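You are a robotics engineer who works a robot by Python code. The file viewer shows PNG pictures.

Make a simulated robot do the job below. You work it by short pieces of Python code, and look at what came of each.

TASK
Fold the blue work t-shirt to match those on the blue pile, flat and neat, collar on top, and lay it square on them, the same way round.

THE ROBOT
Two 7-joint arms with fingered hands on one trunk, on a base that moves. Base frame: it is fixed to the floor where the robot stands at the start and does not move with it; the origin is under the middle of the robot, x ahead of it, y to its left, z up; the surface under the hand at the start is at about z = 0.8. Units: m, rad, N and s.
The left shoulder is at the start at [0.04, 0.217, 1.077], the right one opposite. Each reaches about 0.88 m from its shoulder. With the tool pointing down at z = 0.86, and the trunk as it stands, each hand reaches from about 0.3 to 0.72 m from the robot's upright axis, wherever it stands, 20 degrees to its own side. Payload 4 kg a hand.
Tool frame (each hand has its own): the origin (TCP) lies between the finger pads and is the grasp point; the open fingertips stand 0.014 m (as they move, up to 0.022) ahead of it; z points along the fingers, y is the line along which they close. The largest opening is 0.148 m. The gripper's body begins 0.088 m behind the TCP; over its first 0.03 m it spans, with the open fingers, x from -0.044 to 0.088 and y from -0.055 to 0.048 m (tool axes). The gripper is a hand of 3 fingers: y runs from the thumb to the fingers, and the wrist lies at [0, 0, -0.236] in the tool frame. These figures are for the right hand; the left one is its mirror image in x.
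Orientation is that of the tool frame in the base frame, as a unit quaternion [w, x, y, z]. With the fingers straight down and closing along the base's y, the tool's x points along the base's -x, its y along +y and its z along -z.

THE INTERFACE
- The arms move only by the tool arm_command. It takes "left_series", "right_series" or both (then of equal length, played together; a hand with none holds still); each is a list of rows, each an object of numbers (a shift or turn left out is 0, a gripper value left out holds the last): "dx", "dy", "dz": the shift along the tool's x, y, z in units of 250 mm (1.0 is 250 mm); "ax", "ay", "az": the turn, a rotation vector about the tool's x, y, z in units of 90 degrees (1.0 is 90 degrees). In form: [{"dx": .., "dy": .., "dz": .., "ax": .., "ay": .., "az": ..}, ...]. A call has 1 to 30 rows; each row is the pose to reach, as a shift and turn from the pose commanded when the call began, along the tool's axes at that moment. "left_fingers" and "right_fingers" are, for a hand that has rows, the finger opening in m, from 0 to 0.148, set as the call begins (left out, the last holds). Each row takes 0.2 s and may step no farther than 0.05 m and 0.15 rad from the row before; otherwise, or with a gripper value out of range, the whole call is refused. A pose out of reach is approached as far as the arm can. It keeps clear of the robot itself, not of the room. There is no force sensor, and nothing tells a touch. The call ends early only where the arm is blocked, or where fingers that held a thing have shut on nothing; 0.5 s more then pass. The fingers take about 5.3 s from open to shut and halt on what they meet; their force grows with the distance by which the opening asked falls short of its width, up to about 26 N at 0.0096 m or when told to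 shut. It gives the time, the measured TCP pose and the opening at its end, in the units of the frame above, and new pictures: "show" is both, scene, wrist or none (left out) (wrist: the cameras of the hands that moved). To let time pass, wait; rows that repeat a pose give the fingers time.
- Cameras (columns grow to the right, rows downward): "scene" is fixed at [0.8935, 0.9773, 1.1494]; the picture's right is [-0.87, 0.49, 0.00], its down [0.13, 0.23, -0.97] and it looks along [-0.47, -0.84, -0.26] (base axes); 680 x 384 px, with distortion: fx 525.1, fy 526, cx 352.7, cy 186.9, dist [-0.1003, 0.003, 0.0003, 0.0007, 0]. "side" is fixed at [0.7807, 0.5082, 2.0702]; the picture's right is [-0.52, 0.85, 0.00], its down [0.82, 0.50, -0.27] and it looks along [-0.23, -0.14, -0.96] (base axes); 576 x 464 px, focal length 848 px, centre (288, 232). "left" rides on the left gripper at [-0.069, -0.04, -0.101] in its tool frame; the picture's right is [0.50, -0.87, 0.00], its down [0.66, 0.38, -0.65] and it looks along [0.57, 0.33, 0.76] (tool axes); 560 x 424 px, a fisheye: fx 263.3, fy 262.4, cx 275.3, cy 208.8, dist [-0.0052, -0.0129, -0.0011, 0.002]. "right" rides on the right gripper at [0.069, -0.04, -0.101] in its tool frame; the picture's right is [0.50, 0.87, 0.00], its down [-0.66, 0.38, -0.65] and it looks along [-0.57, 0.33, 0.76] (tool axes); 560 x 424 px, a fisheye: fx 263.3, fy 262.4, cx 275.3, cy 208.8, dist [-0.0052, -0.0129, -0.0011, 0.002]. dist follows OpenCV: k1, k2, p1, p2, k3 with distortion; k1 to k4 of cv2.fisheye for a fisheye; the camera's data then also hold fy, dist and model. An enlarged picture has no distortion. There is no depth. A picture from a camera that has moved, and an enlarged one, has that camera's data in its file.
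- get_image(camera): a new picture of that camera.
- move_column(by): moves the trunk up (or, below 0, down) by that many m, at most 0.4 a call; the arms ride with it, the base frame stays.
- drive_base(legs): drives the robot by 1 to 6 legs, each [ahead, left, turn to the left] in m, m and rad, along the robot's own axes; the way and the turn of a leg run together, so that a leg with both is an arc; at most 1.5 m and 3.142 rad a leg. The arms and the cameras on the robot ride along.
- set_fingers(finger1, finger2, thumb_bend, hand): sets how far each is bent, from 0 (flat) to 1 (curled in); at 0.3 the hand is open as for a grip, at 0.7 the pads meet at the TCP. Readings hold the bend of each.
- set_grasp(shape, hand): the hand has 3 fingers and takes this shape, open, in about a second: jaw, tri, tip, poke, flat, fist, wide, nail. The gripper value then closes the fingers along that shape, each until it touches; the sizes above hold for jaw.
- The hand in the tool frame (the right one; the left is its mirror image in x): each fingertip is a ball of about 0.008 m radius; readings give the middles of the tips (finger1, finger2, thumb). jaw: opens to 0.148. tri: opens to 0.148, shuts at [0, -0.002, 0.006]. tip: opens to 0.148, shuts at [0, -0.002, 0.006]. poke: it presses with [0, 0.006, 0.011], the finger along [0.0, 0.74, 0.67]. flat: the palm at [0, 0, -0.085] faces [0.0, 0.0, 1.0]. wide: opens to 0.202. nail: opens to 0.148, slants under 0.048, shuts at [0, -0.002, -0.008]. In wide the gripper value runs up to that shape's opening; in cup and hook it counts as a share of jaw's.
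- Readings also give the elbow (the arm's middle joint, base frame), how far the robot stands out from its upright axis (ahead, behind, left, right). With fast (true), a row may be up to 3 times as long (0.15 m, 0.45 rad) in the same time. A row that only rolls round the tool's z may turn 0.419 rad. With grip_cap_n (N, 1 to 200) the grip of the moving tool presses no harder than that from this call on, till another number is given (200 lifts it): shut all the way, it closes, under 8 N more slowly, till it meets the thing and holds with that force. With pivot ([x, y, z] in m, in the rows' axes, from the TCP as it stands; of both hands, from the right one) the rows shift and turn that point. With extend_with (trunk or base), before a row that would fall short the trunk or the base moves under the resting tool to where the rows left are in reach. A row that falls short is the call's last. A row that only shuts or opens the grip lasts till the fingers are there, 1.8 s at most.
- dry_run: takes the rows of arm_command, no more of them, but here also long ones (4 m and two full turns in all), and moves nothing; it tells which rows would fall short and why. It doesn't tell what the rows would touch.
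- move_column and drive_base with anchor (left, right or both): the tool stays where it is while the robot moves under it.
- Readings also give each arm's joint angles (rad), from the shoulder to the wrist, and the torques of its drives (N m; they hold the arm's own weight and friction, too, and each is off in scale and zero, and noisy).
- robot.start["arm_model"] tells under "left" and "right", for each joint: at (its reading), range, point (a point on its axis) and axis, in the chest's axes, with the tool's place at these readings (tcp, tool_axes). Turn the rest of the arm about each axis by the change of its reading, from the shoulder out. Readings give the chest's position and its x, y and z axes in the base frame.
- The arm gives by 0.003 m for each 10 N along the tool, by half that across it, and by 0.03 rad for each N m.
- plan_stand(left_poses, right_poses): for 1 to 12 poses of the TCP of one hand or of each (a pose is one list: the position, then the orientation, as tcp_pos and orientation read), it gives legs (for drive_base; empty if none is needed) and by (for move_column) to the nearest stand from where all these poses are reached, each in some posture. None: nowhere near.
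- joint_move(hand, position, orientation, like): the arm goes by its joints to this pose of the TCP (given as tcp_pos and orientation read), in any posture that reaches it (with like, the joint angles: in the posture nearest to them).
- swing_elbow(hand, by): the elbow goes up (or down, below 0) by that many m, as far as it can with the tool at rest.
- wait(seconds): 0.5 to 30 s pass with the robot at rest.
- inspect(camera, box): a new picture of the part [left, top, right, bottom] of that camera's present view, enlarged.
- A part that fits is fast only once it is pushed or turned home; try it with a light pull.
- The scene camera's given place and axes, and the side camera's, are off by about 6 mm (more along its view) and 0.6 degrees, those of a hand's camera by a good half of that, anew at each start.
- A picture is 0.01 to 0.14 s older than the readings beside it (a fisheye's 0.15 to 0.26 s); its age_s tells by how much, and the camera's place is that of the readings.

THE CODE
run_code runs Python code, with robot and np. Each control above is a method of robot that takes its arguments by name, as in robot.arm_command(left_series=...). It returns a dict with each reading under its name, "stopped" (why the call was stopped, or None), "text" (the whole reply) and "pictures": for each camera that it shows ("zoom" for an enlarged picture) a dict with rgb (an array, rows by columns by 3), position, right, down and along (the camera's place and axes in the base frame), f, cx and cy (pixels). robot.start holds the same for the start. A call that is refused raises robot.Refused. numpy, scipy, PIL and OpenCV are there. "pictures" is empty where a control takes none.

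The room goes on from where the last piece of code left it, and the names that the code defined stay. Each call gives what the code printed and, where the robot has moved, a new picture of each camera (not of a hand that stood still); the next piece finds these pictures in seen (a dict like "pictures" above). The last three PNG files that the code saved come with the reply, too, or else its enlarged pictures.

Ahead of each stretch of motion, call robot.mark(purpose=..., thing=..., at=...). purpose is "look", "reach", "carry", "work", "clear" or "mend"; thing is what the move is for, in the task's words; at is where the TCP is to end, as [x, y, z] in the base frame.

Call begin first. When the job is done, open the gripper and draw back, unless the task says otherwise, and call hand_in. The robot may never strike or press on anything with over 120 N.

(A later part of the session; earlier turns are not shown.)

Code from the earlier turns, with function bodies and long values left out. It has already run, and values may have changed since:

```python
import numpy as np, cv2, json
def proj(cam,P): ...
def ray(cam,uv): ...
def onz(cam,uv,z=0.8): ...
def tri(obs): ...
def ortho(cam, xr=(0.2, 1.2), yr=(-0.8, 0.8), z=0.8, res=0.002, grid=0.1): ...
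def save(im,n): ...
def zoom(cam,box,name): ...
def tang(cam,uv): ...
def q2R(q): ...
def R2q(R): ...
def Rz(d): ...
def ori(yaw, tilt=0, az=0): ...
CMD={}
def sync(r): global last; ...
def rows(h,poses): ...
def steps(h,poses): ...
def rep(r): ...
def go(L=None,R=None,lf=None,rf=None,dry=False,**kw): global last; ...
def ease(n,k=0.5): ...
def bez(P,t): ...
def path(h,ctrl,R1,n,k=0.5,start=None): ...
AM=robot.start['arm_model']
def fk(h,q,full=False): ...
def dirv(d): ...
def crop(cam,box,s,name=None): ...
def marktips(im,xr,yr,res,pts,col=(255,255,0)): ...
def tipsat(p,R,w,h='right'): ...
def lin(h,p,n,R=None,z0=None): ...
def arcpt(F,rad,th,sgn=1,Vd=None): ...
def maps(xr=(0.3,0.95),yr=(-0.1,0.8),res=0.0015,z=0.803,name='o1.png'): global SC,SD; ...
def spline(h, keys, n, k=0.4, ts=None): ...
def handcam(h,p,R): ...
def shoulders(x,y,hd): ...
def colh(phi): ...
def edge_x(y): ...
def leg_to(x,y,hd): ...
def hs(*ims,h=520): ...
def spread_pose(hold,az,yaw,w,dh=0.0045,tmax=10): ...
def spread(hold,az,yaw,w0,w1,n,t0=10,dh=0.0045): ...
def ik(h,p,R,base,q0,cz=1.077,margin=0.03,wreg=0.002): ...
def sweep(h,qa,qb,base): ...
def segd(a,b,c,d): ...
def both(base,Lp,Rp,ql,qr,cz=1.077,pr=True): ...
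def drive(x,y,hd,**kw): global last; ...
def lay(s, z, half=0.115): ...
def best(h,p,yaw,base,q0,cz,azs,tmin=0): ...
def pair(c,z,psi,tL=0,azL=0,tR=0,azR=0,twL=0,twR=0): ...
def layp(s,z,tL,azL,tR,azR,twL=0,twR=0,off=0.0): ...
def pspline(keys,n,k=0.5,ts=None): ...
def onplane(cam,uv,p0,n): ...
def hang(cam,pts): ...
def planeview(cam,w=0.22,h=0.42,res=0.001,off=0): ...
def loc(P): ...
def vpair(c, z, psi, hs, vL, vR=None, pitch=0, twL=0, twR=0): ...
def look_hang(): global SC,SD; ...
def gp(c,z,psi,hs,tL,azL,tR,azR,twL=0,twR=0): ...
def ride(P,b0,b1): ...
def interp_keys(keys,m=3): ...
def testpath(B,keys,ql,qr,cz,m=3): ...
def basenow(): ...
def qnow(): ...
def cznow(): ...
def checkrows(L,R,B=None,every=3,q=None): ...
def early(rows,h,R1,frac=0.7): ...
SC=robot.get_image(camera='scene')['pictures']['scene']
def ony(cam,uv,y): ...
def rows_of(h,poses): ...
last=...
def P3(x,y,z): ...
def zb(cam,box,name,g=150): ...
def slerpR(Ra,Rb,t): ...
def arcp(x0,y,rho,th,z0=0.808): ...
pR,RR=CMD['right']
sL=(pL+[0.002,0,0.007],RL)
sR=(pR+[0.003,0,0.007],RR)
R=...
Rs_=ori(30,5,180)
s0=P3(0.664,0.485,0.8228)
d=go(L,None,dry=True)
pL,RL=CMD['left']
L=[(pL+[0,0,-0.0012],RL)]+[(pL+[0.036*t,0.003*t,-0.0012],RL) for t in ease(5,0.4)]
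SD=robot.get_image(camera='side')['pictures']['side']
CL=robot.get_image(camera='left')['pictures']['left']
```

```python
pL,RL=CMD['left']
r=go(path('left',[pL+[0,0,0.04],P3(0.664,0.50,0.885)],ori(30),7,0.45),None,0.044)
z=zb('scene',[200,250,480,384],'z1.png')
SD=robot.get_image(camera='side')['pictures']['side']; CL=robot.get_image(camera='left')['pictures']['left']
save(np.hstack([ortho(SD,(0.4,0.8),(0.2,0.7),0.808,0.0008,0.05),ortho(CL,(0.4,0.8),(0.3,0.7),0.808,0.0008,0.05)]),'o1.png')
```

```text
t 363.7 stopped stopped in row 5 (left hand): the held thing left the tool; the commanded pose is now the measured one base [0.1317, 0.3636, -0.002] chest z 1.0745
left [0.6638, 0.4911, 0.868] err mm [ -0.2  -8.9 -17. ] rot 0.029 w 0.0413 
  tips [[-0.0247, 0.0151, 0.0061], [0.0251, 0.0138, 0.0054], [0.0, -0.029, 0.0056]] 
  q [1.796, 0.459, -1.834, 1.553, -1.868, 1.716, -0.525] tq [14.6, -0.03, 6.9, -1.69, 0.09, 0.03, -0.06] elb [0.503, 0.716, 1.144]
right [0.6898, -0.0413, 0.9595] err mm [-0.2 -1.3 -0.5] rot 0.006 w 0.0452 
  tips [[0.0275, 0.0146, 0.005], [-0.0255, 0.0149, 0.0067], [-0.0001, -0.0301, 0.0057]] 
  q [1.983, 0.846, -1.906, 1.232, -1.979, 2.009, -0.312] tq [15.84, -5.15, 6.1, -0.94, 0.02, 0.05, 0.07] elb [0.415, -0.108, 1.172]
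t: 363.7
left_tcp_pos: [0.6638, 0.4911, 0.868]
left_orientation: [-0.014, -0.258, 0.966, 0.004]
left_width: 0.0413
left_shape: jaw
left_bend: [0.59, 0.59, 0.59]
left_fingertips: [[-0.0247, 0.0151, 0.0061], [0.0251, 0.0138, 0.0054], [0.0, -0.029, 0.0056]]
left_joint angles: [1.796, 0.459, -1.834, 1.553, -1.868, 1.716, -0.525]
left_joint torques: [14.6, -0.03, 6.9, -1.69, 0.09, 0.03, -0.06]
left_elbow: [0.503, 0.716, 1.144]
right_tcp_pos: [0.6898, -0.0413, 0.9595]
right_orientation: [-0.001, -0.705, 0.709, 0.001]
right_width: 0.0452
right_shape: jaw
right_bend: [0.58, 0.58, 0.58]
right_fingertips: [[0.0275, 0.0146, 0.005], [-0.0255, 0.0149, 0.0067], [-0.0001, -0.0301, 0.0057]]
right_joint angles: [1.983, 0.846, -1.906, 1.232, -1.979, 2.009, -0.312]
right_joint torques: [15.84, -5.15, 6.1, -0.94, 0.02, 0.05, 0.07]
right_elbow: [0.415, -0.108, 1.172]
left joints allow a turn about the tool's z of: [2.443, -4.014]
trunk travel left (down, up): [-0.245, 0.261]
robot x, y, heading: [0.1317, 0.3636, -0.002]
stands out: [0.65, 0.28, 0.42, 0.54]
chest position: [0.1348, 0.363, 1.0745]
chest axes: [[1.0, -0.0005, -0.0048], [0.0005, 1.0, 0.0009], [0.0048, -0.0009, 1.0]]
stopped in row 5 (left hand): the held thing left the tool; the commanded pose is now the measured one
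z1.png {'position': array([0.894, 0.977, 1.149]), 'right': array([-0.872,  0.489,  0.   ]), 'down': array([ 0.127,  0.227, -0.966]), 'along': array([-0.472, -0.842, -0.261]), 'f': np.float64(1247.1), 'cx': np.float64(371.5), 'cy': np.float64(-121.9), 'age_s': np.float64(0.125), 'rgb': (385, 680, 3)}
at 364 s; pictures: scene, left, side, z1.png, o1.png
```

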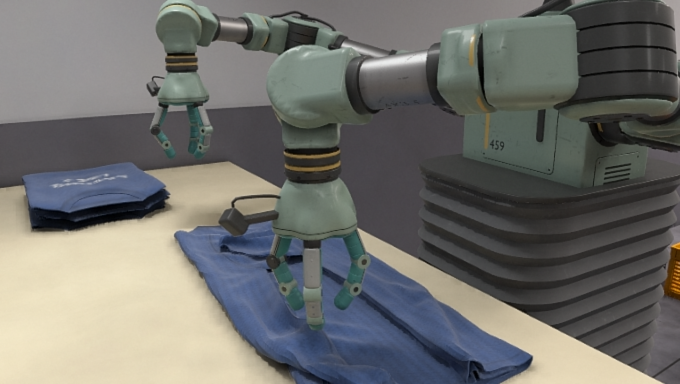

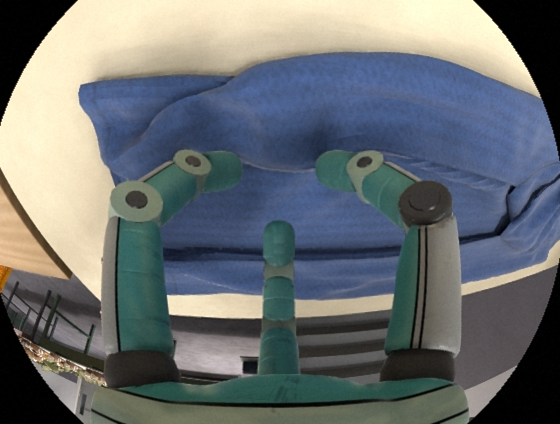

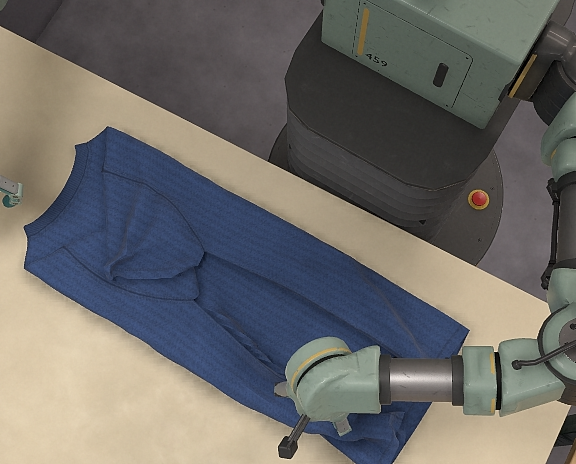

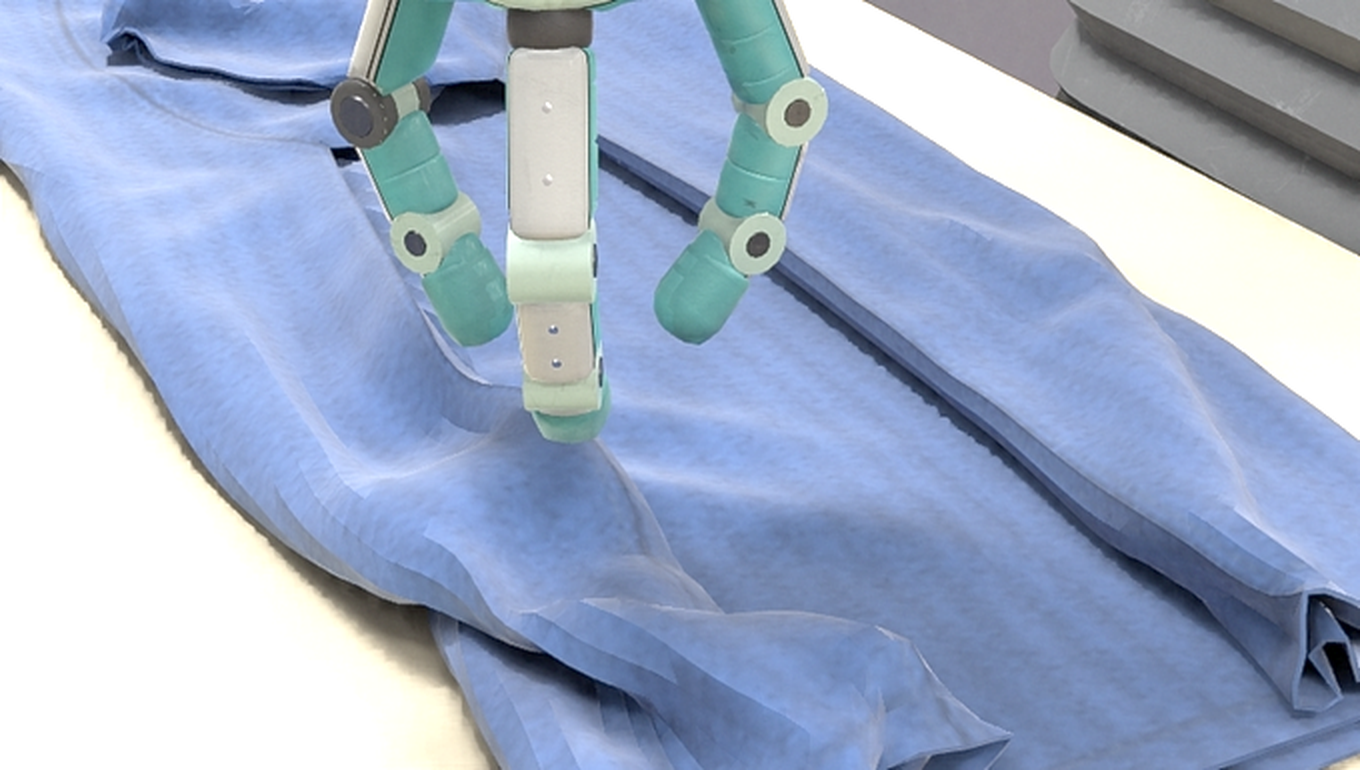

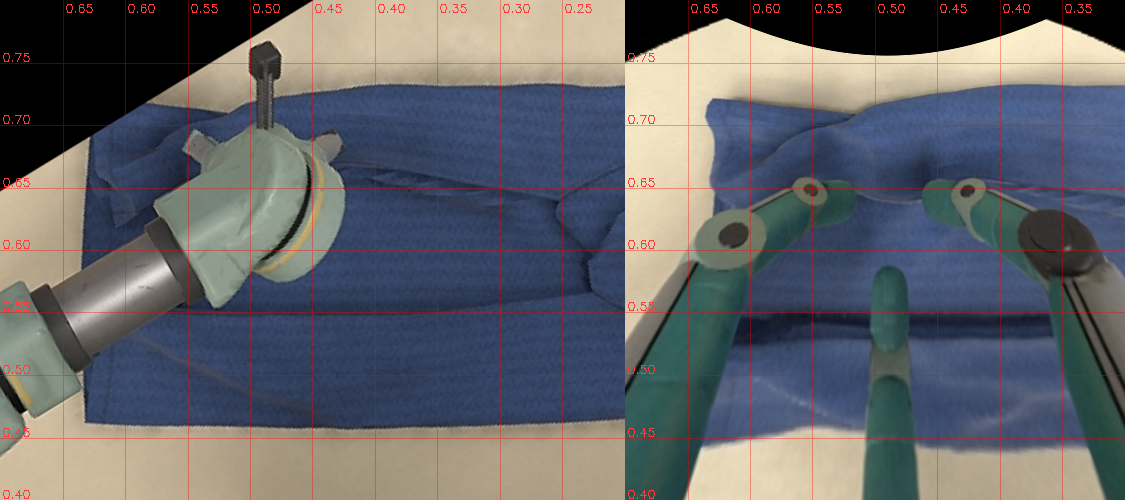

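```python
sync(r)
ZS=z
ZL=zb('left',[70,40,270,220],'z2.png')
def height_along(cam,uv,x=None,y=None):
    o=np.array(cam['position']); d=ray(cam,uv); d=d[1] if isinstance(d,tuple) else d
    t=(x-o[0])/d[0] if x is not None else (y-o[1])/d[1]
    return (o+d*t).round(3)
for uv,y in [((880,628),0.60),((600,598),0.55),((1008,735),0.618),((1310,592),0.622),((365,482),0.46)]:
    print(uv,height_along(ZS,(uv[0]/2,uv[1]/2),y=y))
```

```text
z2.png {'position': array([0.746, 0.491, 0.966]), 'right': array([-0.003, -1.   ,  0.   ]), 'down': array([-0.736,  0.002,  0.677]), 'along': array([-0.677,  0.001, -0.736]), 'f': np.float64(442.7), 'cx': np.float64(568.8), 'cy': np.float64(502.4), 'age_s': np.float64(0.203), 'rgb': (560, 560, 3)}
(880, 628) [0.65  0.6   0.843]
(600, 598) [0.689 0.55  0.834]
(1008, 735) [0.63  0.618 0.822]
(1310, 592) [0.553 0.622 0.833]
(365, 482) [0.709 0.46  0.82 ]
at 364 s; pictures: z2.png
```

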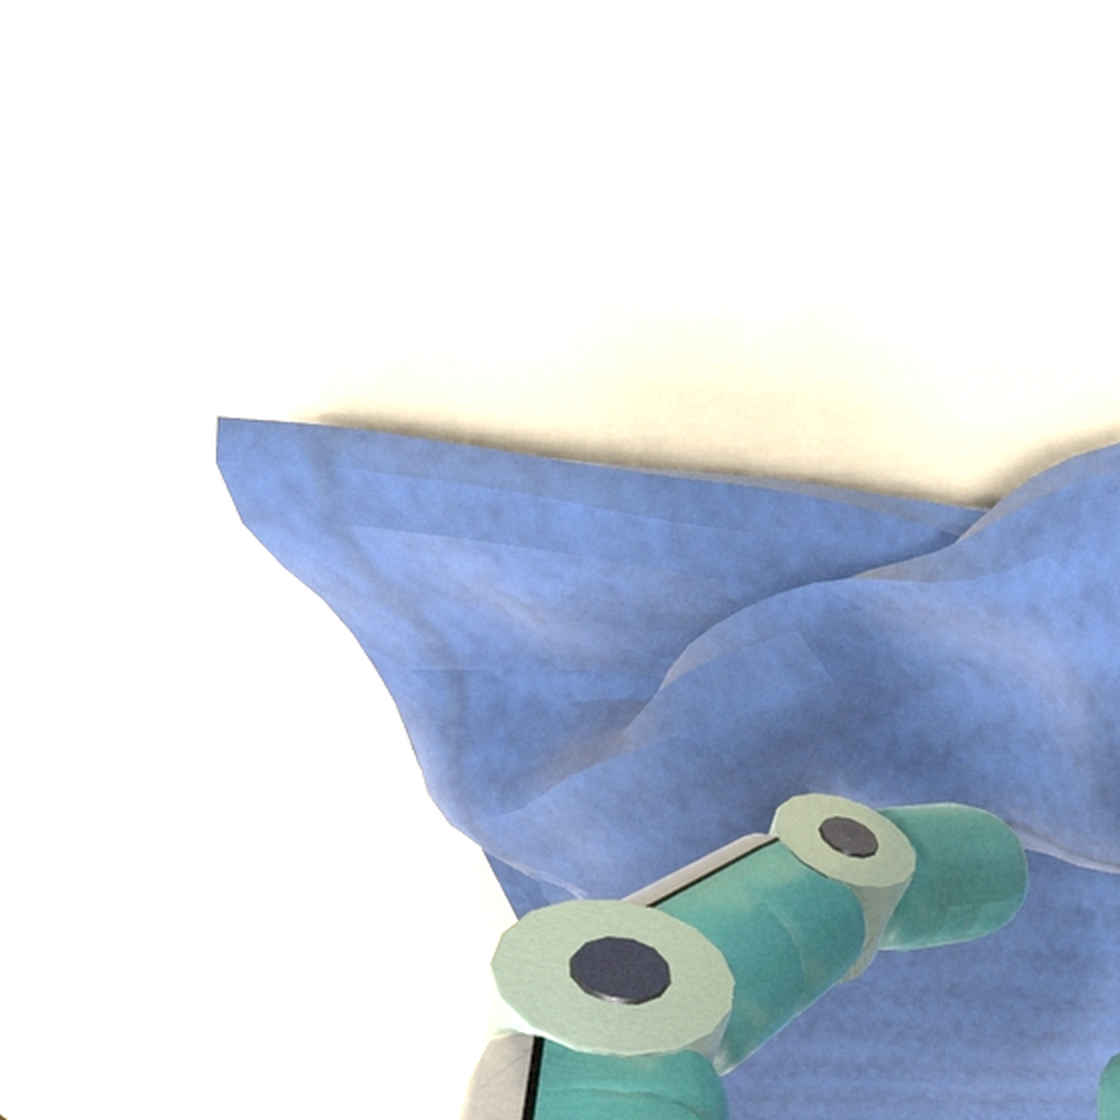

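```python
def pit(yaw,p): return ori(yaw,abs(p),-90 if p>0 else 90)   # p>0: fingers toward -y
qL0,qR0=qnow()
for B4 in [(0.113,-0.03,19.5),(0.113,-0.02,14)]:
    print('B4',B4)
    bn=basenow()
    hL=(P3(0.484,-0.035,0.915),pit(60,-25)); hR=(P3(0.722,-0.01,0.915),pit(180,-25))
    K0=(CMD['left'],CMD['right']); K1=(ride(hL,B4,bn),ride(hR,B4,bn))
    ql,qr=testpath(bn,[K0,K1],qL0,qR0,1.075,5)
    G=((P3(0.484,0.008,0.826),pit(60,-25)),(P3(0.722,0.034,0.826),pit(180,-25)))
    U=((P3(0.476,0.085,0.925),pit(60,15)),(P3(0.730,0.098,0.925),pit(180,15)))
    ql,qr=testpath(B4,[(hL,hR),G,U],ql,qr,1.075,3)
    for B5 in [(0.10,0.50,B4[2]),(0.10,0.62,B4[2]),(0.095,0.67,B4[2])]:
        print(' B5',B5)
        U2=(ride(U[0],B4,B5),ride(U[1],B4,B5))
        E=((P3(0.463,0.625,0.862),pit(60,55)),(P3(0.717,0.625,0.862),pit(180,55)))
        testpath(B5,[U2,E],ql,qr,1.075,5)
```

```text
B4 (0.113, -0.03, 19.5)
L 0.003 0.01 [ 1.78 -0.37 -1.58  1.48 -2.39  2.5  -0.01] R 0.0 0.0 [ 1.69  0.75 -1.6   1.5  -1.71  1.48 -0.94] gap 0.175 elbR [ 0.45 -0.08  1.11]
L 0.0 0.0 [ 1.58 -0.27 -1.69  1.6  -2.5   2.41  0.09] R 0.0 0.0 [ 1.52  0.65 -1.61  1.44 -1.76  1.31 -0.86] gap 0.187 elbR [ 0.58 -0.3   1.06]
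L 0.0 0.0 [ 1.4   0.28 -1.08  1.98 -2.29  2.23  0.02] R 0.0 0.0 [ 1.81 -0.12 -2.11  0.48 -1.88  2.15 -1.46] gap 0.165 elbR [ 0.53 -0.04  1.15]
 B5 (0.1, 0.5, 19.5)
L 0.0 0.0 [ 0.78  0.45 -0.66  1.94 -2.02  1.83 -0.26] R 0.052 0.12 [ 1.53 -0.37 -2.17  0.23 -2.83  2.72 -1.99] gap 0.15 elbR [0.47 0.57 1.04]
 B5 (0.1, 0.62, 19.5)
L 0.0 0.0 [ 0.77  0.19 -0.79  1.99 -2.24  1.77 -0.02] R 0.0 0.0 [ 1.56 -0.23 -2.54  0.31 -2.4   2.6  -1.93] gap 0.141 elbR [0.51 0.64 1.05]
 B5 (0.095, 0.67, 19.5)
L 0.0 0.0 [ 0.78  0.08 -0.85  1.95 -2.32  1.74  0.05] R 0.0 0.0 [ 1.72 -0.06 -2.54  0.76 -2.16  2.36 -1.54] gap 0.183 elbR [0.53 0.64 1.1 ]
B4 (0.113, -0.02, 14)
L 0.0 0.0 [ 1.97 -0.34 -1.79  1.5  -1.91  2.1   0.25] R 0.0 0.0 [ 1.68  0.63 -1.58  1.4  -1.7   1.5  -1.02] gap 0.169 elbR [ 0.48 -0.04  1.11]
L 0.0 0.0 [ 1.78 -0.25 -1.9   1.65 -2.02  1.98  0.41] R 0.0 0.0 [ 1.52  0.53 -1.59  1.35 -1.75  1.34 -0.94] gap 0.18 elbR [ 0.56 -0.29  1.06]
L 0.0 0.0 [ 1.69  0.45 -1.45  2.06 -1.86  1.7   0.34] R 0.005 0.01 [ 1.75 -0.3  -2.11  0.2  -1.96  2.23 -1.68] gap 0.13 elbR [ 0.5  -0.01  1.12]
 B5 (0.1, 0.5, 14)
L 0.0 0.0 [ 1.09  0.79 -1.18  2.03 -1.53  1.18 -0.09] R 0.068 0.16 [ 1.57 -0.37 -2.07  0.41 -2.83  2.67 -1.85] gap 0.168 elbR [0.47 0.53 1.06]
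 B5 (0.1, 0.62, 14)
L 0.0 0.0 [ 1.1   0.5  -1.24  2.07 -1.83  1.11  0.31] R 0.013 0.03 [ 1.52 -0.35 -2.47  0.19 -2.51  2.59 -2.  ] gap 0.123 elbR [0.48 0.64 1.03]
 B5 (0.095, 0.67, 14)
L 0.0 0.0 [ 1.11  0.37 -1.26  2.03 -1.94  1.1   0.42] R 0.0 0.0 [ 1.61 -0.23 -2.53  0.44 -2.3   2.46 -1.8 ] gap 0.146 elbR [0.5  0.65 1.06]
at 364 s; pictures: none, as the robot has not moved
```

```python
maps((0.3,1.1),(-0.6,0.8),0.002,0.81,'o1.png')
save(SC['rgb'],'sc.png'); save(SD['rgb'],'sd.png')
rep(last)
```

```text
t 363.7 stopped stopped in row 5 (left hand): the held thing left the tool; the commanded pose is now the measured one base [0.1317, 0.3636, -0.002] chest z 1.0745
left [0.6638, 0.4911, 0.868] err mm [0. 0. 0.] rot 0.0 w 0.0413 
  tips [[-0.0247, 0.0151, 0.0061], [0.0251, 0.0138, 0.0054], [0.0, -0.029, 0.0056]] 
  q [1.796, 0.459, -1.834, 1.553, -1.868, 1.716, -0.525] tq [14.6, -0.03, 6.9, -1.69, 0.09, 0.03, -0.06] elb [0.503, 0.716, 1.144]
right [0.6898, -0.0413, 0.9595] err mm [0. 0. 0.] rot 0.0 w 0.0452 
  tips [[0.0275, 0.0146, 0.005], [-0.0255, 0.0149, 0.0067], [-0.0001, -0.0301, 0.0057]] 
  q [1.983, 0.846, -1.906, 1.232, -1.979, 2.009, -0.312] tq [15.84, -5.15, 6.1, -0.94, 0.02, 0.05, 0.07] elb [0.415, -0.108, 1.172]
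at 364 s; pictures: o1.png, sc.png, sd.png
```

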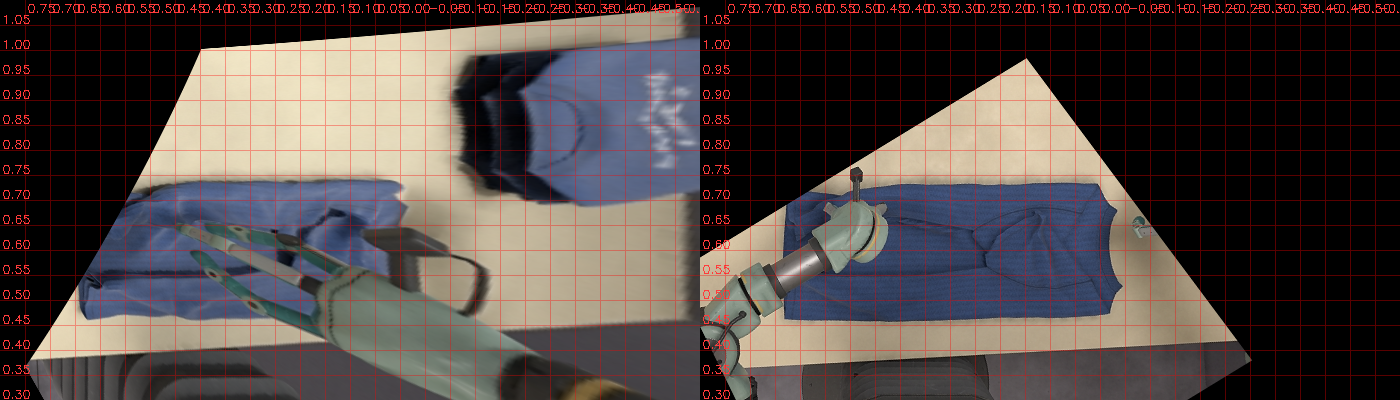

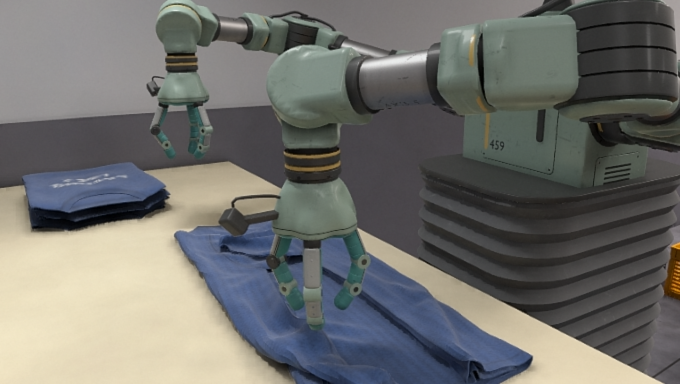

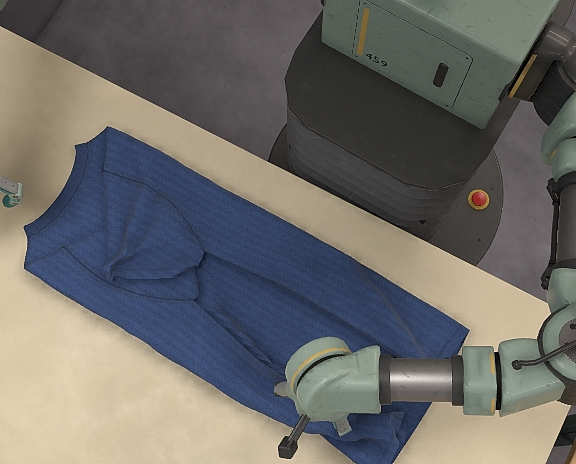

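```python
B4=(0.113,-0.05,19.5); b0=basenow()
HL=(P3(0.484,-0.025,0.915),pit(60,-25)); HR=(P3(0.722,0.0,0.915),pit(180,-25))
hl=ride(HL,B4,b0); hr=ride(HR,B4,b0); print(hl[0],hr[0])
n=14
L=path('left',[P3(0.66,0.48,0.95),P3(0.50,0.33,0.94),hl[0]],hl[1],n)
R=path('right',[P3(0.71,0.05,0.96),hr[0]],hr[1],n)
ql,qr=checkrows(L,R)
d=go(L,R,dry=True)
print('grip')
ql,qr=testpath(B4,[(HL,HR),((P3(0.484,0.008,0.825),pit(60,-25)),(P3(0.722,0.034,0.825),pit(180,-25))),((P3(0.472,0.08,0.925),pit(60,5)),(P3(0.727,0.09,0.925),pit(180,5)))],ql,qr,cznow())
z1=zb('side',[10,110,150,290],'z1.png',130)
```

```text
[0.4895639  0.26260776 0.915     ] [0.72214552 0.20626249 0.915     ]
L 0.0 0.0 [ 1.87  0.4  -1.84  1.59 -1.88  1.78 -0.44] R 0.0 0.0 [ 1.95  0.84 -1.85  1.29 -1.93  1.92 -0.4 ] gap 0.433 elbR [ 0.42 -0.11  1.16]
L 0.0 0.0 [ 1.94  0.27 -1.81  1.72 -1.91  1.87 -0.18] R 0.0 0.0 [ 1.89  0.84 -1.76  1.39 -1.87  1.79 -0.52] gap 0.378 elbR [ 0.42 -0.1   1.15]
L 0.0 0.0 [ 1.98  0.01 -1.76  1.75 -1.91  1.97  0.09] R 0.0 0.0 [ 1.8   0.8  -1.67  1.45 -1.8   1.64 -0.67] gap 0.281 elbR [ 0.44 -0.09  1.14]
L 0.0 0.0 [ 1.99 -0.23 -1.77  1.64 -1.91  2.04  0.21] R 0.0 0.0 [ 1.72  0.73 -1.61  1.47 -1.74  1.52 -0.83] gap 0.216 elbR [ 0.46 -0.07  1.12]
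L 0.0 0.0 [ 1.99 -0.33 -1.79  1.55 -1.91  2.07  0.21] R 0.0 0.0 [ 1.68  0.68 -1.59  1.46 -1.72  1.47 -0.91] gap 0.183 elbR [ 0.47 -0.06  1.11]
[('left', (np.float64(0.034), 0.043)), ('right', (np.float64(0.0236), 0.116))]
every row is in reach
left fingertips at the last pose, as now bent (base frame): [[0.499, 0.291, 0.922], [0.463, 0.261, 0.904], [0.51, 0.245, 0.903]]
right fingertips at the last pose, as now bent (base frame): [[0.744, 0.187, 0.904], [0.694, 0.205, 0.903], [0.732, 0.235, 0.922]]
grip
L 0.0 0.0 [ 1.8  -0.27 -1.91  1.65 -2.03  1.95  0.35] R 0.0 0.0 [ 1.52  0.6  -1.6   1.41 -1.77  1.31 -0.84] gap 0.193 elbR [ 0.58 -0.31  1.06]
L 0.0 0.0 [ 1.8   0.31 -1.56  1.98 -1.87  1.78  0.25] R 0.0 0.0 [ 1.83  0.04 -1.94  0.75 -1.81  1.95 -1.21] gap 0.193 elbR [ 0.55 -0.11  1.16]
z1.png {'position': array([0.781, 0.508, 2.07 ]), 'right': array([-0.521,  0.854,  0.   ]), 'down': array([ 0.821,  0.501, -0.274]), 'along': array([-0.234, -0.143, -0.962]), 'f': np.float64(2184.6), 'cx': np.float64(742.4), 'cy': np.float64(314.5), 'age_s': np.float64(0.133), 'rgb': (464, 576, 3)}
at 364 s; pictures: scene, side, z1.png
```

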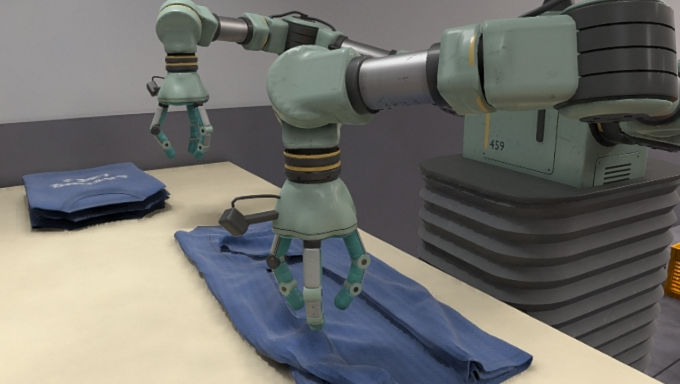

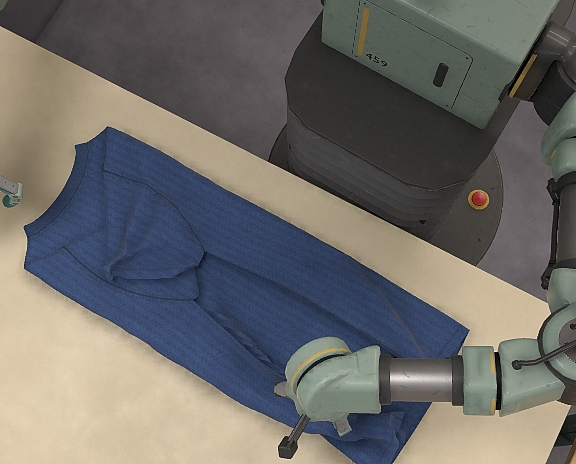

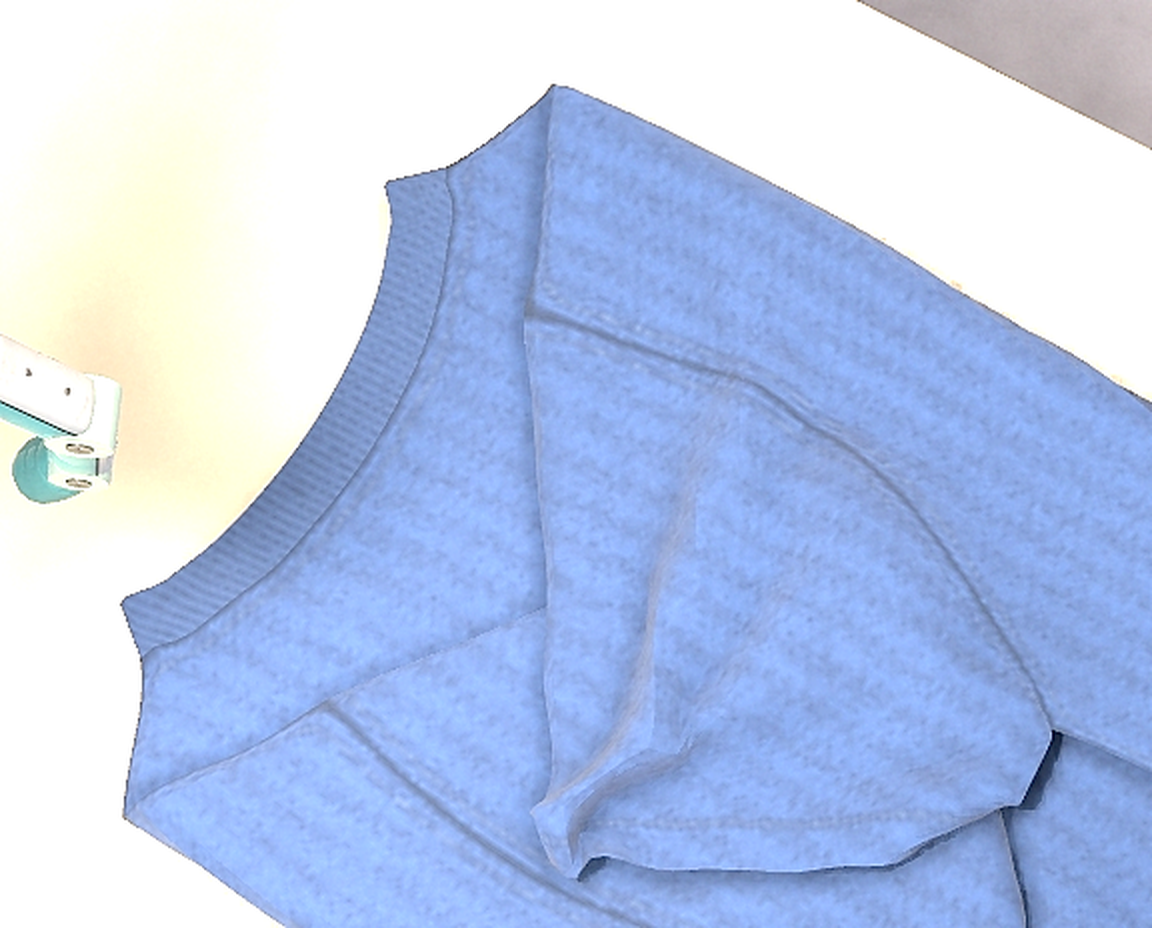

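```python
lg=leg_to(*B4); print(lg)
def arcpts(b0,lg,n=8):
    out=[]; x,y,h=b0[0],b0[1],np.radians(b0[2]); N=n*20
    for i in range(N):
        hh=h+lg[2]/N/2; x+=(lg[0]*np.cos(hh)-lg[1]*np.sin(hh))/N; y+=(lg[0]*np.sin(hh)+lg[1]*np.cos(hh))/N; h+=lg[2]/N
        if i%20==19: out.append((x,y,np.degrees(h)))
    return out
for b in arcpts(basenow(),lg): print(np.round(b,3), round(edge_x(b[1])-colh(b[2]-3.2)-b[0],3), ride(hl,b0,b)[0].round(2), ride(hr,b0,b)[0].round(2))
print(AM['left']['range'])
```

```text
[-0.0884998772573445, -0.4065296691290641, 0.34233920413889424]
[0.122 0.313 2.337] 0.04 [0.48 0.23 0.91] [0.72 0.18 0.91]
[0.114 0.261 4.789] 0.05 [0.48 0.19 0.91] [0.72 0.15 0.91]
[0.108 0.209 7.241] 0.055 [0.48 0.16 0.91] [0.71 0.13 0.91]
[0.105 0.158 9.693] 0.058 [0.47 0.12 0.91] [0.71 0.1  0.91]
[ 0.103  0.106 12.145] 0.059 [0.47 0.08 0.91] [0.71 0.08 0.91]
[ 0.104  0.054 14.596] 0.059 [0.48 0.05 0.91] [0.72 0.05 0.91]
[1.0800e-01 2.0000e-03 1.7048e+01] 0.056 [0.48 0.01 0.91] [0.72 0.03 0.91]
[ 0.113 -0.05  19.5  ] 0.052 [ 0.48 -0.03  0.91] [ 0.72 -0.    0.91]
[[-1.15192, 2.96706], [-0.40143, 2.56563], [-2.56563, 2.56563], [0.03491, 2.51327], [-2.86234, 2.86234], [-2.86234, 2.86234], [-3.00197, 3.00197]]
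at 364 s; pictures: none, as the robot has not moved
```

```python
robot.mark(purpose='reach',thing='shoulders of the blue t-shirt',at=[0.484,0.008,0.825])
r=go(L,R,lf=0.034,rf=0.034)
if not r['stopped']:
    r=drive(*B4)
```

```text
t 367.4 stopped None base [0.1317, 0.3636, -0.002] chest z 1.0745
left [0.4894, 0.2625, 0.9142] err mm [-0.2 -0.1 -0.8] rot 0.005 w 0.0339 
  tips [[-0.0214, 0.0121, 0.006], [0.0209, 0.0125, 0.0059], [0.0002, -0.0254, 0.0058]] 
  q [2.005, -0.323, -1.794, 1.578, -1.888, 2.047, 0.23] tq [10.62, 3.95, 6.41, -2.7, 0.0, 0.13, 0.05] elb [0.478, 0.437, 1.211]
right [0.7221, 0.2064, 0.9148] err mm [-0.   0.1 -0.2] rot 0.004 w 0.0347 
  tips [[0.0222, 0.013, 0.0056], [-0.0205, 0.0119, 0.0058], [-0.0007, -0.0253, 0.0051]] 
  q [1.688, 0.691, -1.583, 1.487, -1.731, 1.473, -0.88] tq [18.39, -1.89, 6.92, 0.25, 0.21, -0.04, 0.08] elb [0.468, -0.062, 1.11]
t 370.6 stopped None base [0.1124, -0.0485, 0.34] chest z 1.0745
left [0.4844, -0.0214, 0.9141] err mm [0. 0. 0.] rot 0.0 w 0.0339 
  tips [[-0.0214, 0.0121, 0.006], [0.0209, 0.0125, 0.0059], [0.0002, -0.0254, 0.0058]] 
  q [2.005, -0.325, -1.794, 1.578, -1.888, 2.047, 0.229] tq [11.12, 4.32, 6.51, -2.67, -0.07, 0.12, 0.13] elb [0.415, 0.139, 1.211]
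right [0.7225, 0.0045, 0.9151] err mm [0. 0. 0.] rot 0.0 w 0.0347 
  tips [[0.0222, 0.013, 0.0056], [-0.0205, 0.0119, 0.0058], [-0.0007, -0.0253, 0.0051]] 
  q [1.689, 0.693, -1.583, 1.487, -1.731, 1.475, -0.88] tq [17.67, -2.11, 6.74, 0.3, 0.19, -0.12, 0.1] elb [0.574, -0.334, 1.11]
at 371 s; pictures: scene, right, left, side
```

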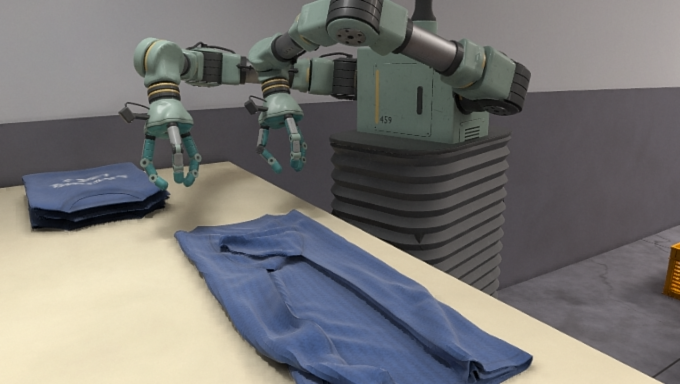

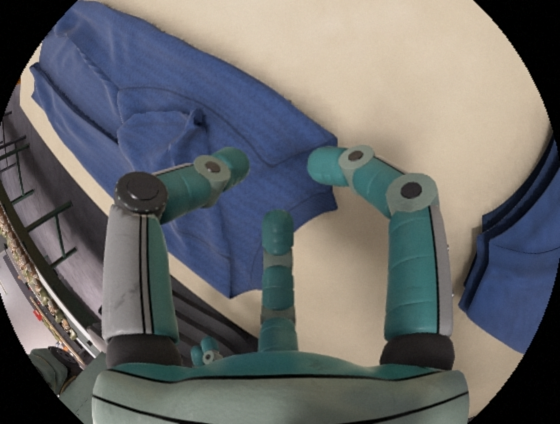

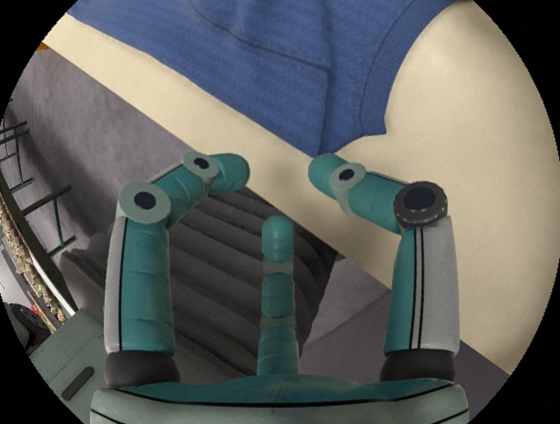

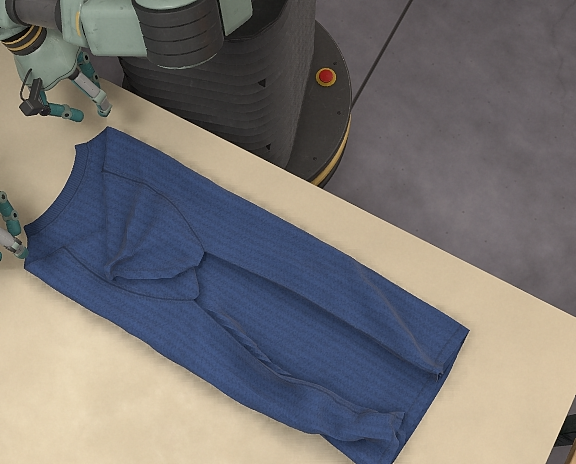

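```python
zl=zb('left',[220,30,420,190],'z1.png',170)
zr=zb('right',[220,80,400,240],'z2.png',150)
zs=zb('scene',[160,190,320,270],'z3.png',170)
```

```text
z1.png {'position': array([ 0.553, -0.028,  1.022]), 'right': array([ 0.497, -0.786, -0.367]), 'down': array([-0.656, -0.617,  0.434]), 'along': array([-0.568,  0.026, -0.823]), 'f': np.float64(546.2), 'cx': np.float64(140.2), 'cy': np.float64(559.8), 'age_s': np.float64(0.197), 'rgb': (560, 560, 3)}
z2.png {'position': array([ 0.791, -0.003,  1.024]), 'right': array([ 0.499, -0.786, -0.366]), 'down': array([-0.656, -0.618,  0.434]), 'along': array([-0.567,  0.023, -0.824]), 'f': np.float64(699.0), 'cx': np.float64(162.8), 'cy': np.float64(440.4), 'age_s': np.float64(0.194), 'rgb': (560, 560, 3)}
z3.png {'position': array([0.894, 0.977, 1.149]), 'right': array([-0.872,  0.489,  0.   ]), 'down': array([ 0.127,  0.227, -0.966]), 'along': array([-0.472, -0.842, -0.261]), 'f': np.float64(2185.7), 'cx': np.float64(816.1), 'cy': np.float64(10.3), 'age_s': np.float64(0.119), 'rgb': (385, 680, 3)}
at 371 s; pictures: z1.png, z2.png, z3.png
```

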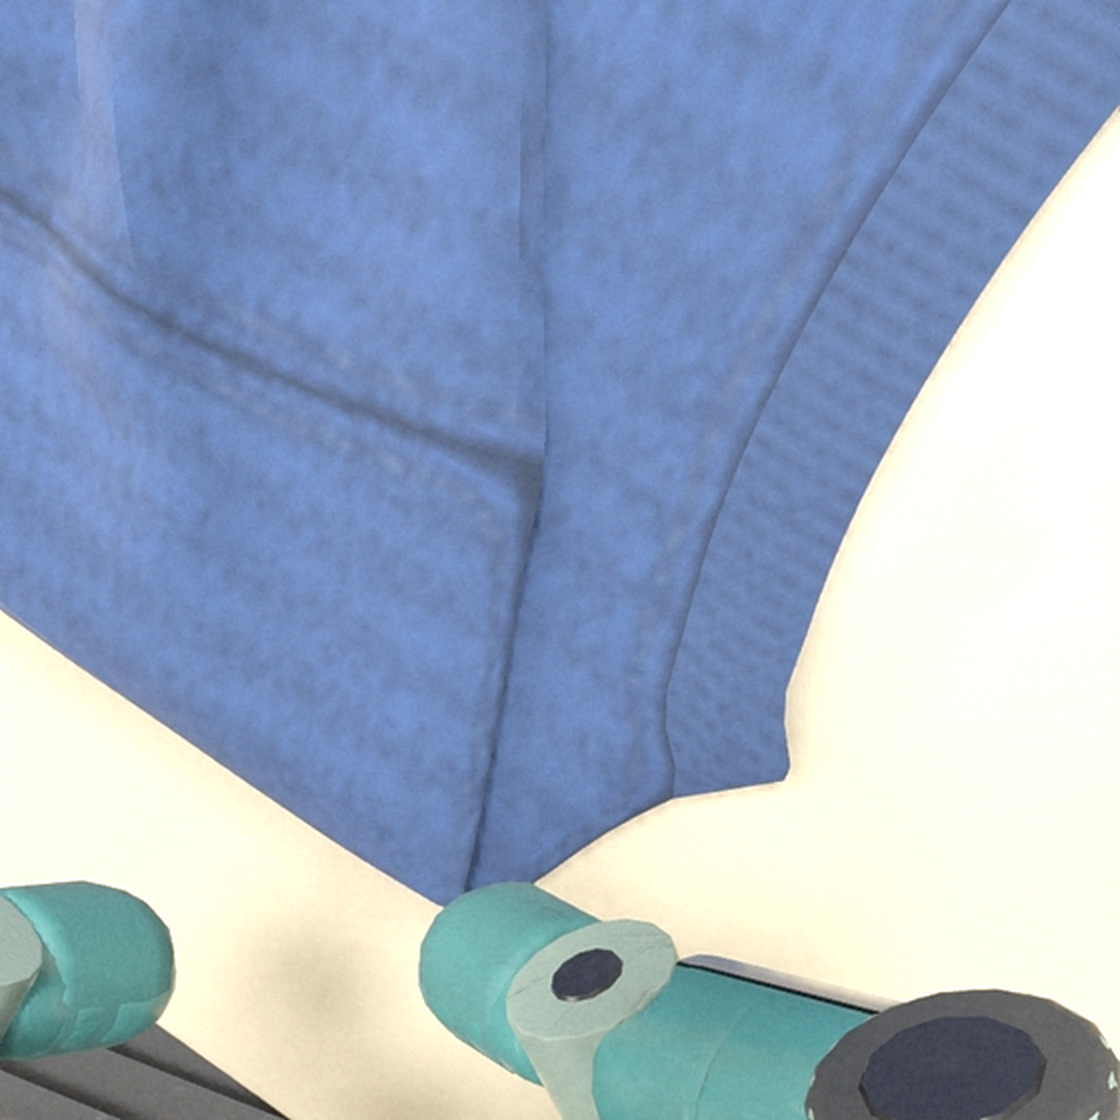

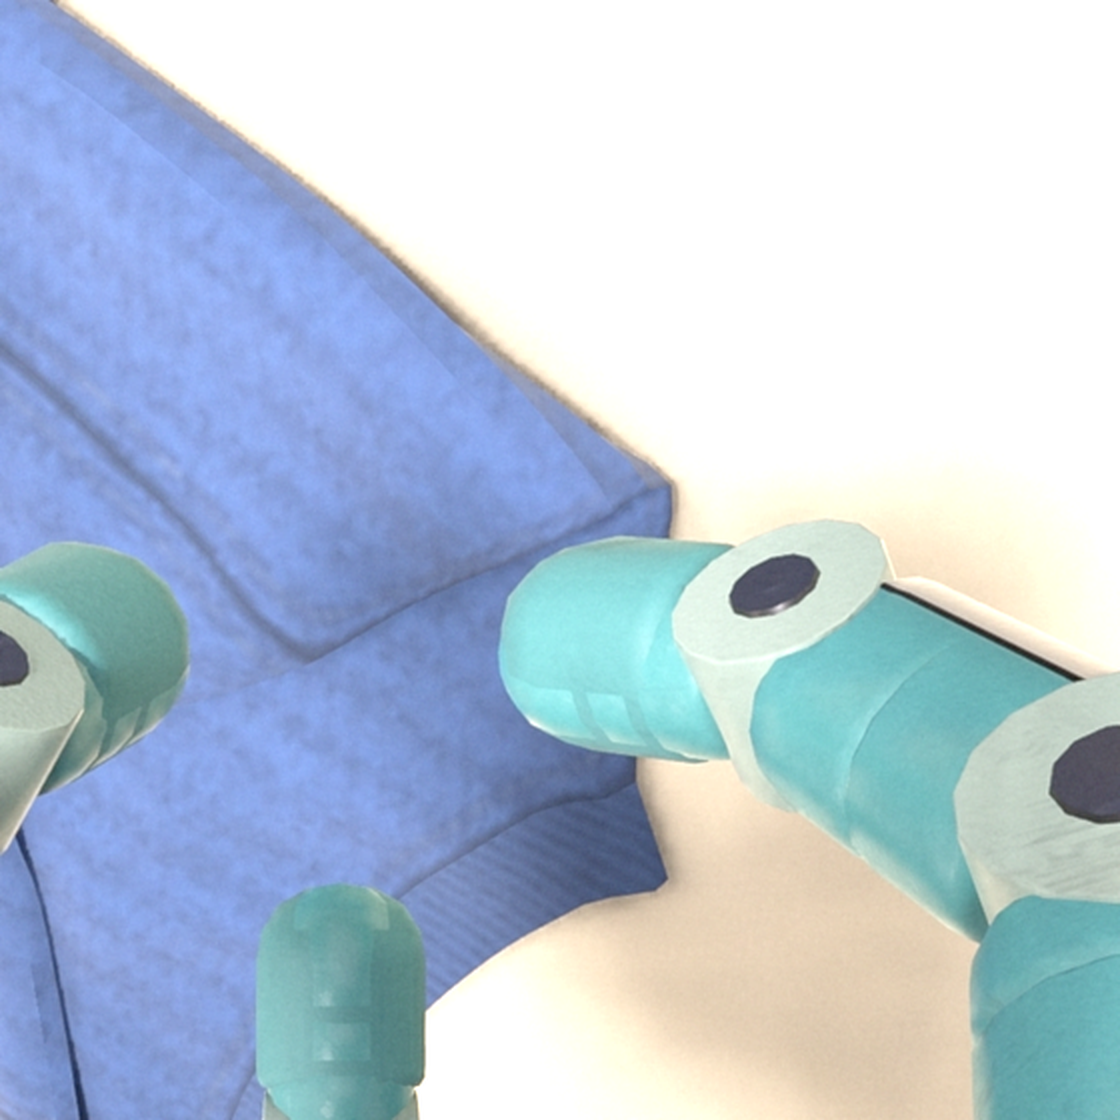

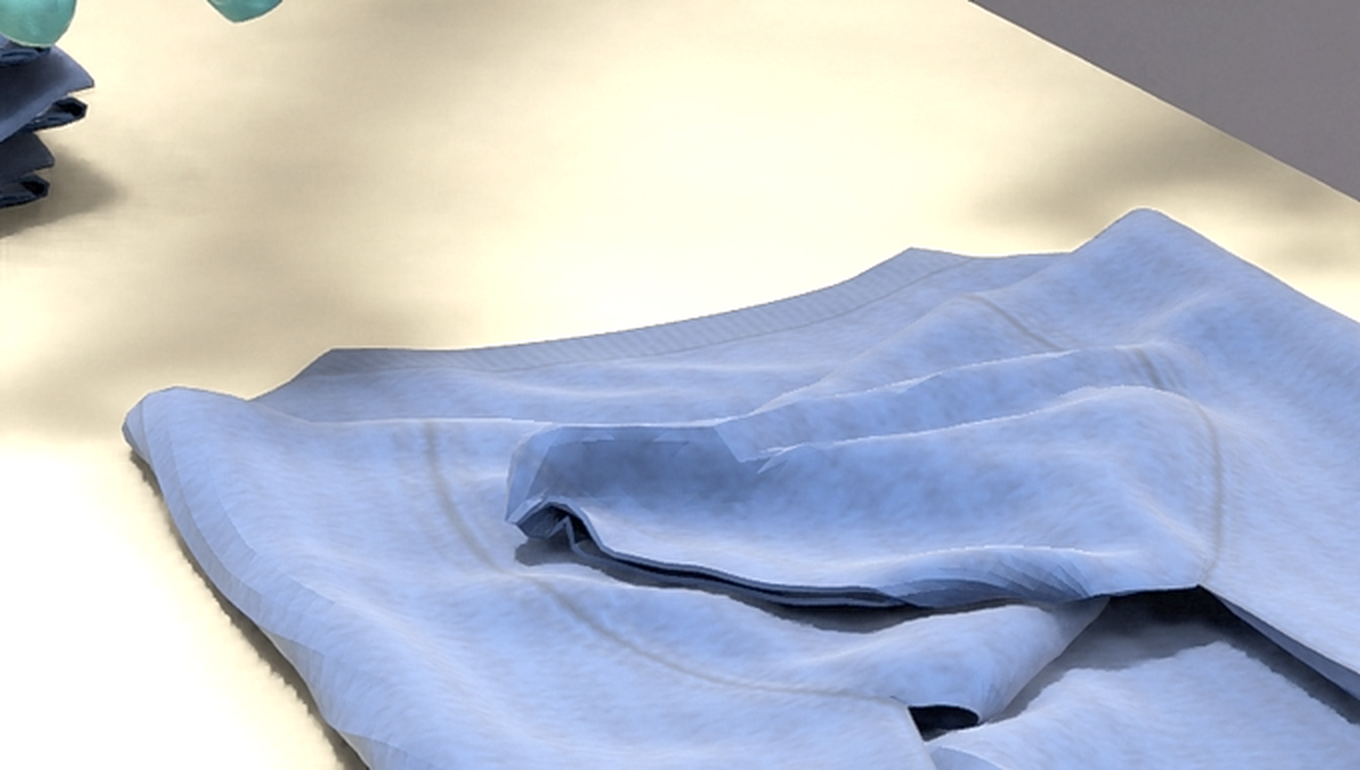

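```python
print('near corner', tri([(zl,(475/2,925/2)),(z1,(556/2,86/2))]), tri([(zl,(475/2,925/2)),(zs,(1143/2,210/2))]))
for z in (0.81,0.82,0.825):
    print(z,'near corner',onz(zl,(475/2,925/2),z).round(3),'edge',onz(zl,(300/2,805/2),z).round(3),onz(zl,(0,608/2),z).round(3),'collar tip',onz(zl,(787/2,779/2),z).round(3))
    print(z,'far corner',onz(zr,(670/2,483/2),z).round(3),'edge',onz(zr,(520/2,372/2),z).round(3),onz(zr,(320/2,197/2),z).round(3),'collar tip',onz(zr,(665/2,883/2),z).round(3))
print('far corner',tri([(zr,(670/2,483/2)),(z1,(125/2,817/2))]),tri([(zr,(670/2,483/2)),(zs,(135/2,410/2))]))
print('collar tips',tri([(zl,(787/2,779/2)),(zs,(910/2,248/2))]),tri([(zr,(665/2,883/2)),(zs,(333/2,349/2))]))
```

```text
near corner (array([ 0.46621959, -0.02866286,  0.78418623]), [array([ 2. , -5.1]), array([ 0.8, -3.8])]) (array([ 0.47355546, -0.02962182,  0.80648034]), [array([ 2.8, -2.1]), array([ 2.6, -0.9])])
0.81 near corner [ 0.473 -0.029  0.81 ] edge [0.471 0.014 0.81 ] [0.465 0.089 0.81 ] collar tip [ 0.528 -0.056  0.81 ]
0.81 far corner [ 0.738 -0.002  0.81 ] edge [0.738 0.026 0.81 ] [0.74  0.065 0.81 ] collar tip [ 0.687 -0.042  0.81 ]
0.82 near corner [ 0.477 -0.029  0.82 ] edge [0.475 0.012 0.82 ] [0.469 0.084 0.82 ] collar tip [ 0.529 -0.055  0.82 ]
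0.82 far corner [ 0.741 -0.002  0.82 ] edge [0.74  0.025 0.82 ] [0.742 0.062 0.82 ] collar tip [ 0.691 -0.04   0.82 ]
0.825 near corner [ 0.479 -0.029  0.825] edge [0.477 0.011 0.825] [0.471 0.081 0.825] collar tip [ 0.53  -0.054  0.825]
0.825 far corner [ 0.742 -0.002  0.825] edge [0.741 0.024 0.825] [0.744 0.06  0.825] collar tip [ 0.694 -0.039  0.825]
far corner (array([ 0.73272426, -0.00140887,  0.78789999]), [array([ 0. , -0.1]), array([-0. , -0.1])]) (array([ 0.73531692, -0.00138378,  0.80616213]), [array([-4.4,  4.9]), array([-3.9,  1.6])])
collar tips (array([ 0.52752197, -0.05793593,  0.79623304]), [array([ 2.8, -1.8]), array([ 2.2, -0.2])]) (array([ 0.68027132, -0.04427514,  0.79848678]), [array([-1. ,  1.2]), array([-0.8,  0.8])])
at 371 s; pictures: none, as the robot has not moved
```

```python
GL=(P3(0.486,-0.010,0.8225),pit(60,-25)); GR=(P3(0.728,0.017,0.8225),pit(180,-25))
L=path('left',[P3(0.485,-0.012,0.86),GL[0]],GL[1],5,k=0.8); R=path('right',[P3(0.728,0.015,0.86),GR[0]],GR[1],5,k=0.8)
checkrows(L,R)
r=go(L,R)
for h in('left','right'):
    p,Rm=np.array(r[h+'_tcp_pos']),q2R(r[h+'_orientation']); print(h,[(p+Rm@np.array(t)).round(4) for t in r[h+'_fingertips']])
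zl=zb('left',[190,110,390,270],'z1.png',170)
zr=zb('right',[190,110,390,270],'z2.png',150)
zs=zb('scene',[160,170,320,260],'z3.png',170)
```

```text
L 0.0 0.0 [ 1.87 -0.32 -1.88  1.59 -1.96  1.96  0.31] R 0.0 0.0 [ 1.57  0.65 -1.59  1.42 -1.75  1.36 -0.89] gap 0.183 elbR [ 0.58 -0.32  1.07]
L 0.0 0.0 [ 1.81 -0.33 -1.92  1.59 -2.    1.93  0.34] R 0.0 0.0 [ 1.51  0.64 -1.6   1.41 -1.76  1.31 -0.88] gap 0.185 elbR [ 0.58 -0.32  1.06]
t 372.2 stopped None base [0.1124, -0.0485, 0.34] chest z 1.0745
left [0.4856, -0.009, 0.8223] err mm [-0.4  1.  -0.2] rot 0.003 w 0.0339 
  tips [[-0.0214, 0.0121, 0.006], [0.0209, 0.0125, 0.0059], [0.0002, -0.0254, 0.0058]] 
  q [1.819, -0.333, -1.922, 1.613, -1.986, 1.92, 0.368] tq [11.28, 2.31, 6.51, -1.71, 0.02, 0.24, 0.03] elb [0.434, 0.144, 1.148]
right [0.7278, 0.0179, 0.8225] err mm [-0.2  0.9  0. ] rot 0.002 w 0.0347 
  tips [[0.0222, 0.013, 0.0056], [-0.0205, 0.0119, 0.0058], [-0.0007, -0.0253, 0.0051]] 
  q [1.518, 0.658, -1.597, 1.449, -1.78, 1.311, -0.852] tq [17.86, -0.74, 6.77, 0.77, 0.15, -0.27, 0.06] elb [0.579, -0.321, 1.058]
left [array([0.4859, 0.0158, 0.8273]), array([ 0.4643, -0.0172,  0.8119]), array([ 0.5075, -0.0183,  0.8116])]
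right [array([0.75  , 0.0085, 0.812 ]), array([0.7073, 0.0096, 0.8122]), array([0.7271, 0.043 , 0.8286])]
z1.png {'position': array([ 0.554, -0.015,  0.93 ]), 'right': array([ 0.497, -0.787, -0.366]), 'down': array([-0.656, -0.617,  0.434]), 'along': array([-0.568,  0.024, -0.823]), 'f': np.float64(660.6), 'cx': np.float64(234.1), 'cy': np.float64(336.5), 'age_s': np.float64(0.197), 'rgb': (560, 560, 3)}
z2.png {'position': array([0.796, 0.011, 0.931]), 'right': array([ 0.499, -0.786, -0.364]), 'down': array([-0.656, -0.618,  0.434]), 'along': array([-0.566,  0.022, -0.824]), 'f': np.float64(660.6), 'cx': np.float64(234.1), 'cy': np.float64(336.5), 'age_s': np.float64(0.195), 'rgb': (560, 560, 3)}
z3.png {'position': array([0.894, 0.977, 1.149]), 'right': array([-0.872,  0.489,  0.   ]), 'down': array([ 0.127,  0.227, -0.966]), 'along': array([-0.472, -0.842, -0.261]), 'f': np.float64(2186.9), 'cx': np.float64(816.1), 'cy': np.float64(73.5), 'age_s': np.float64(0.12), 'rgb': (385, 680, 3)}
at 372 s; pictures: scene, right, left, side, z1.png, z2.png, z3.png
```

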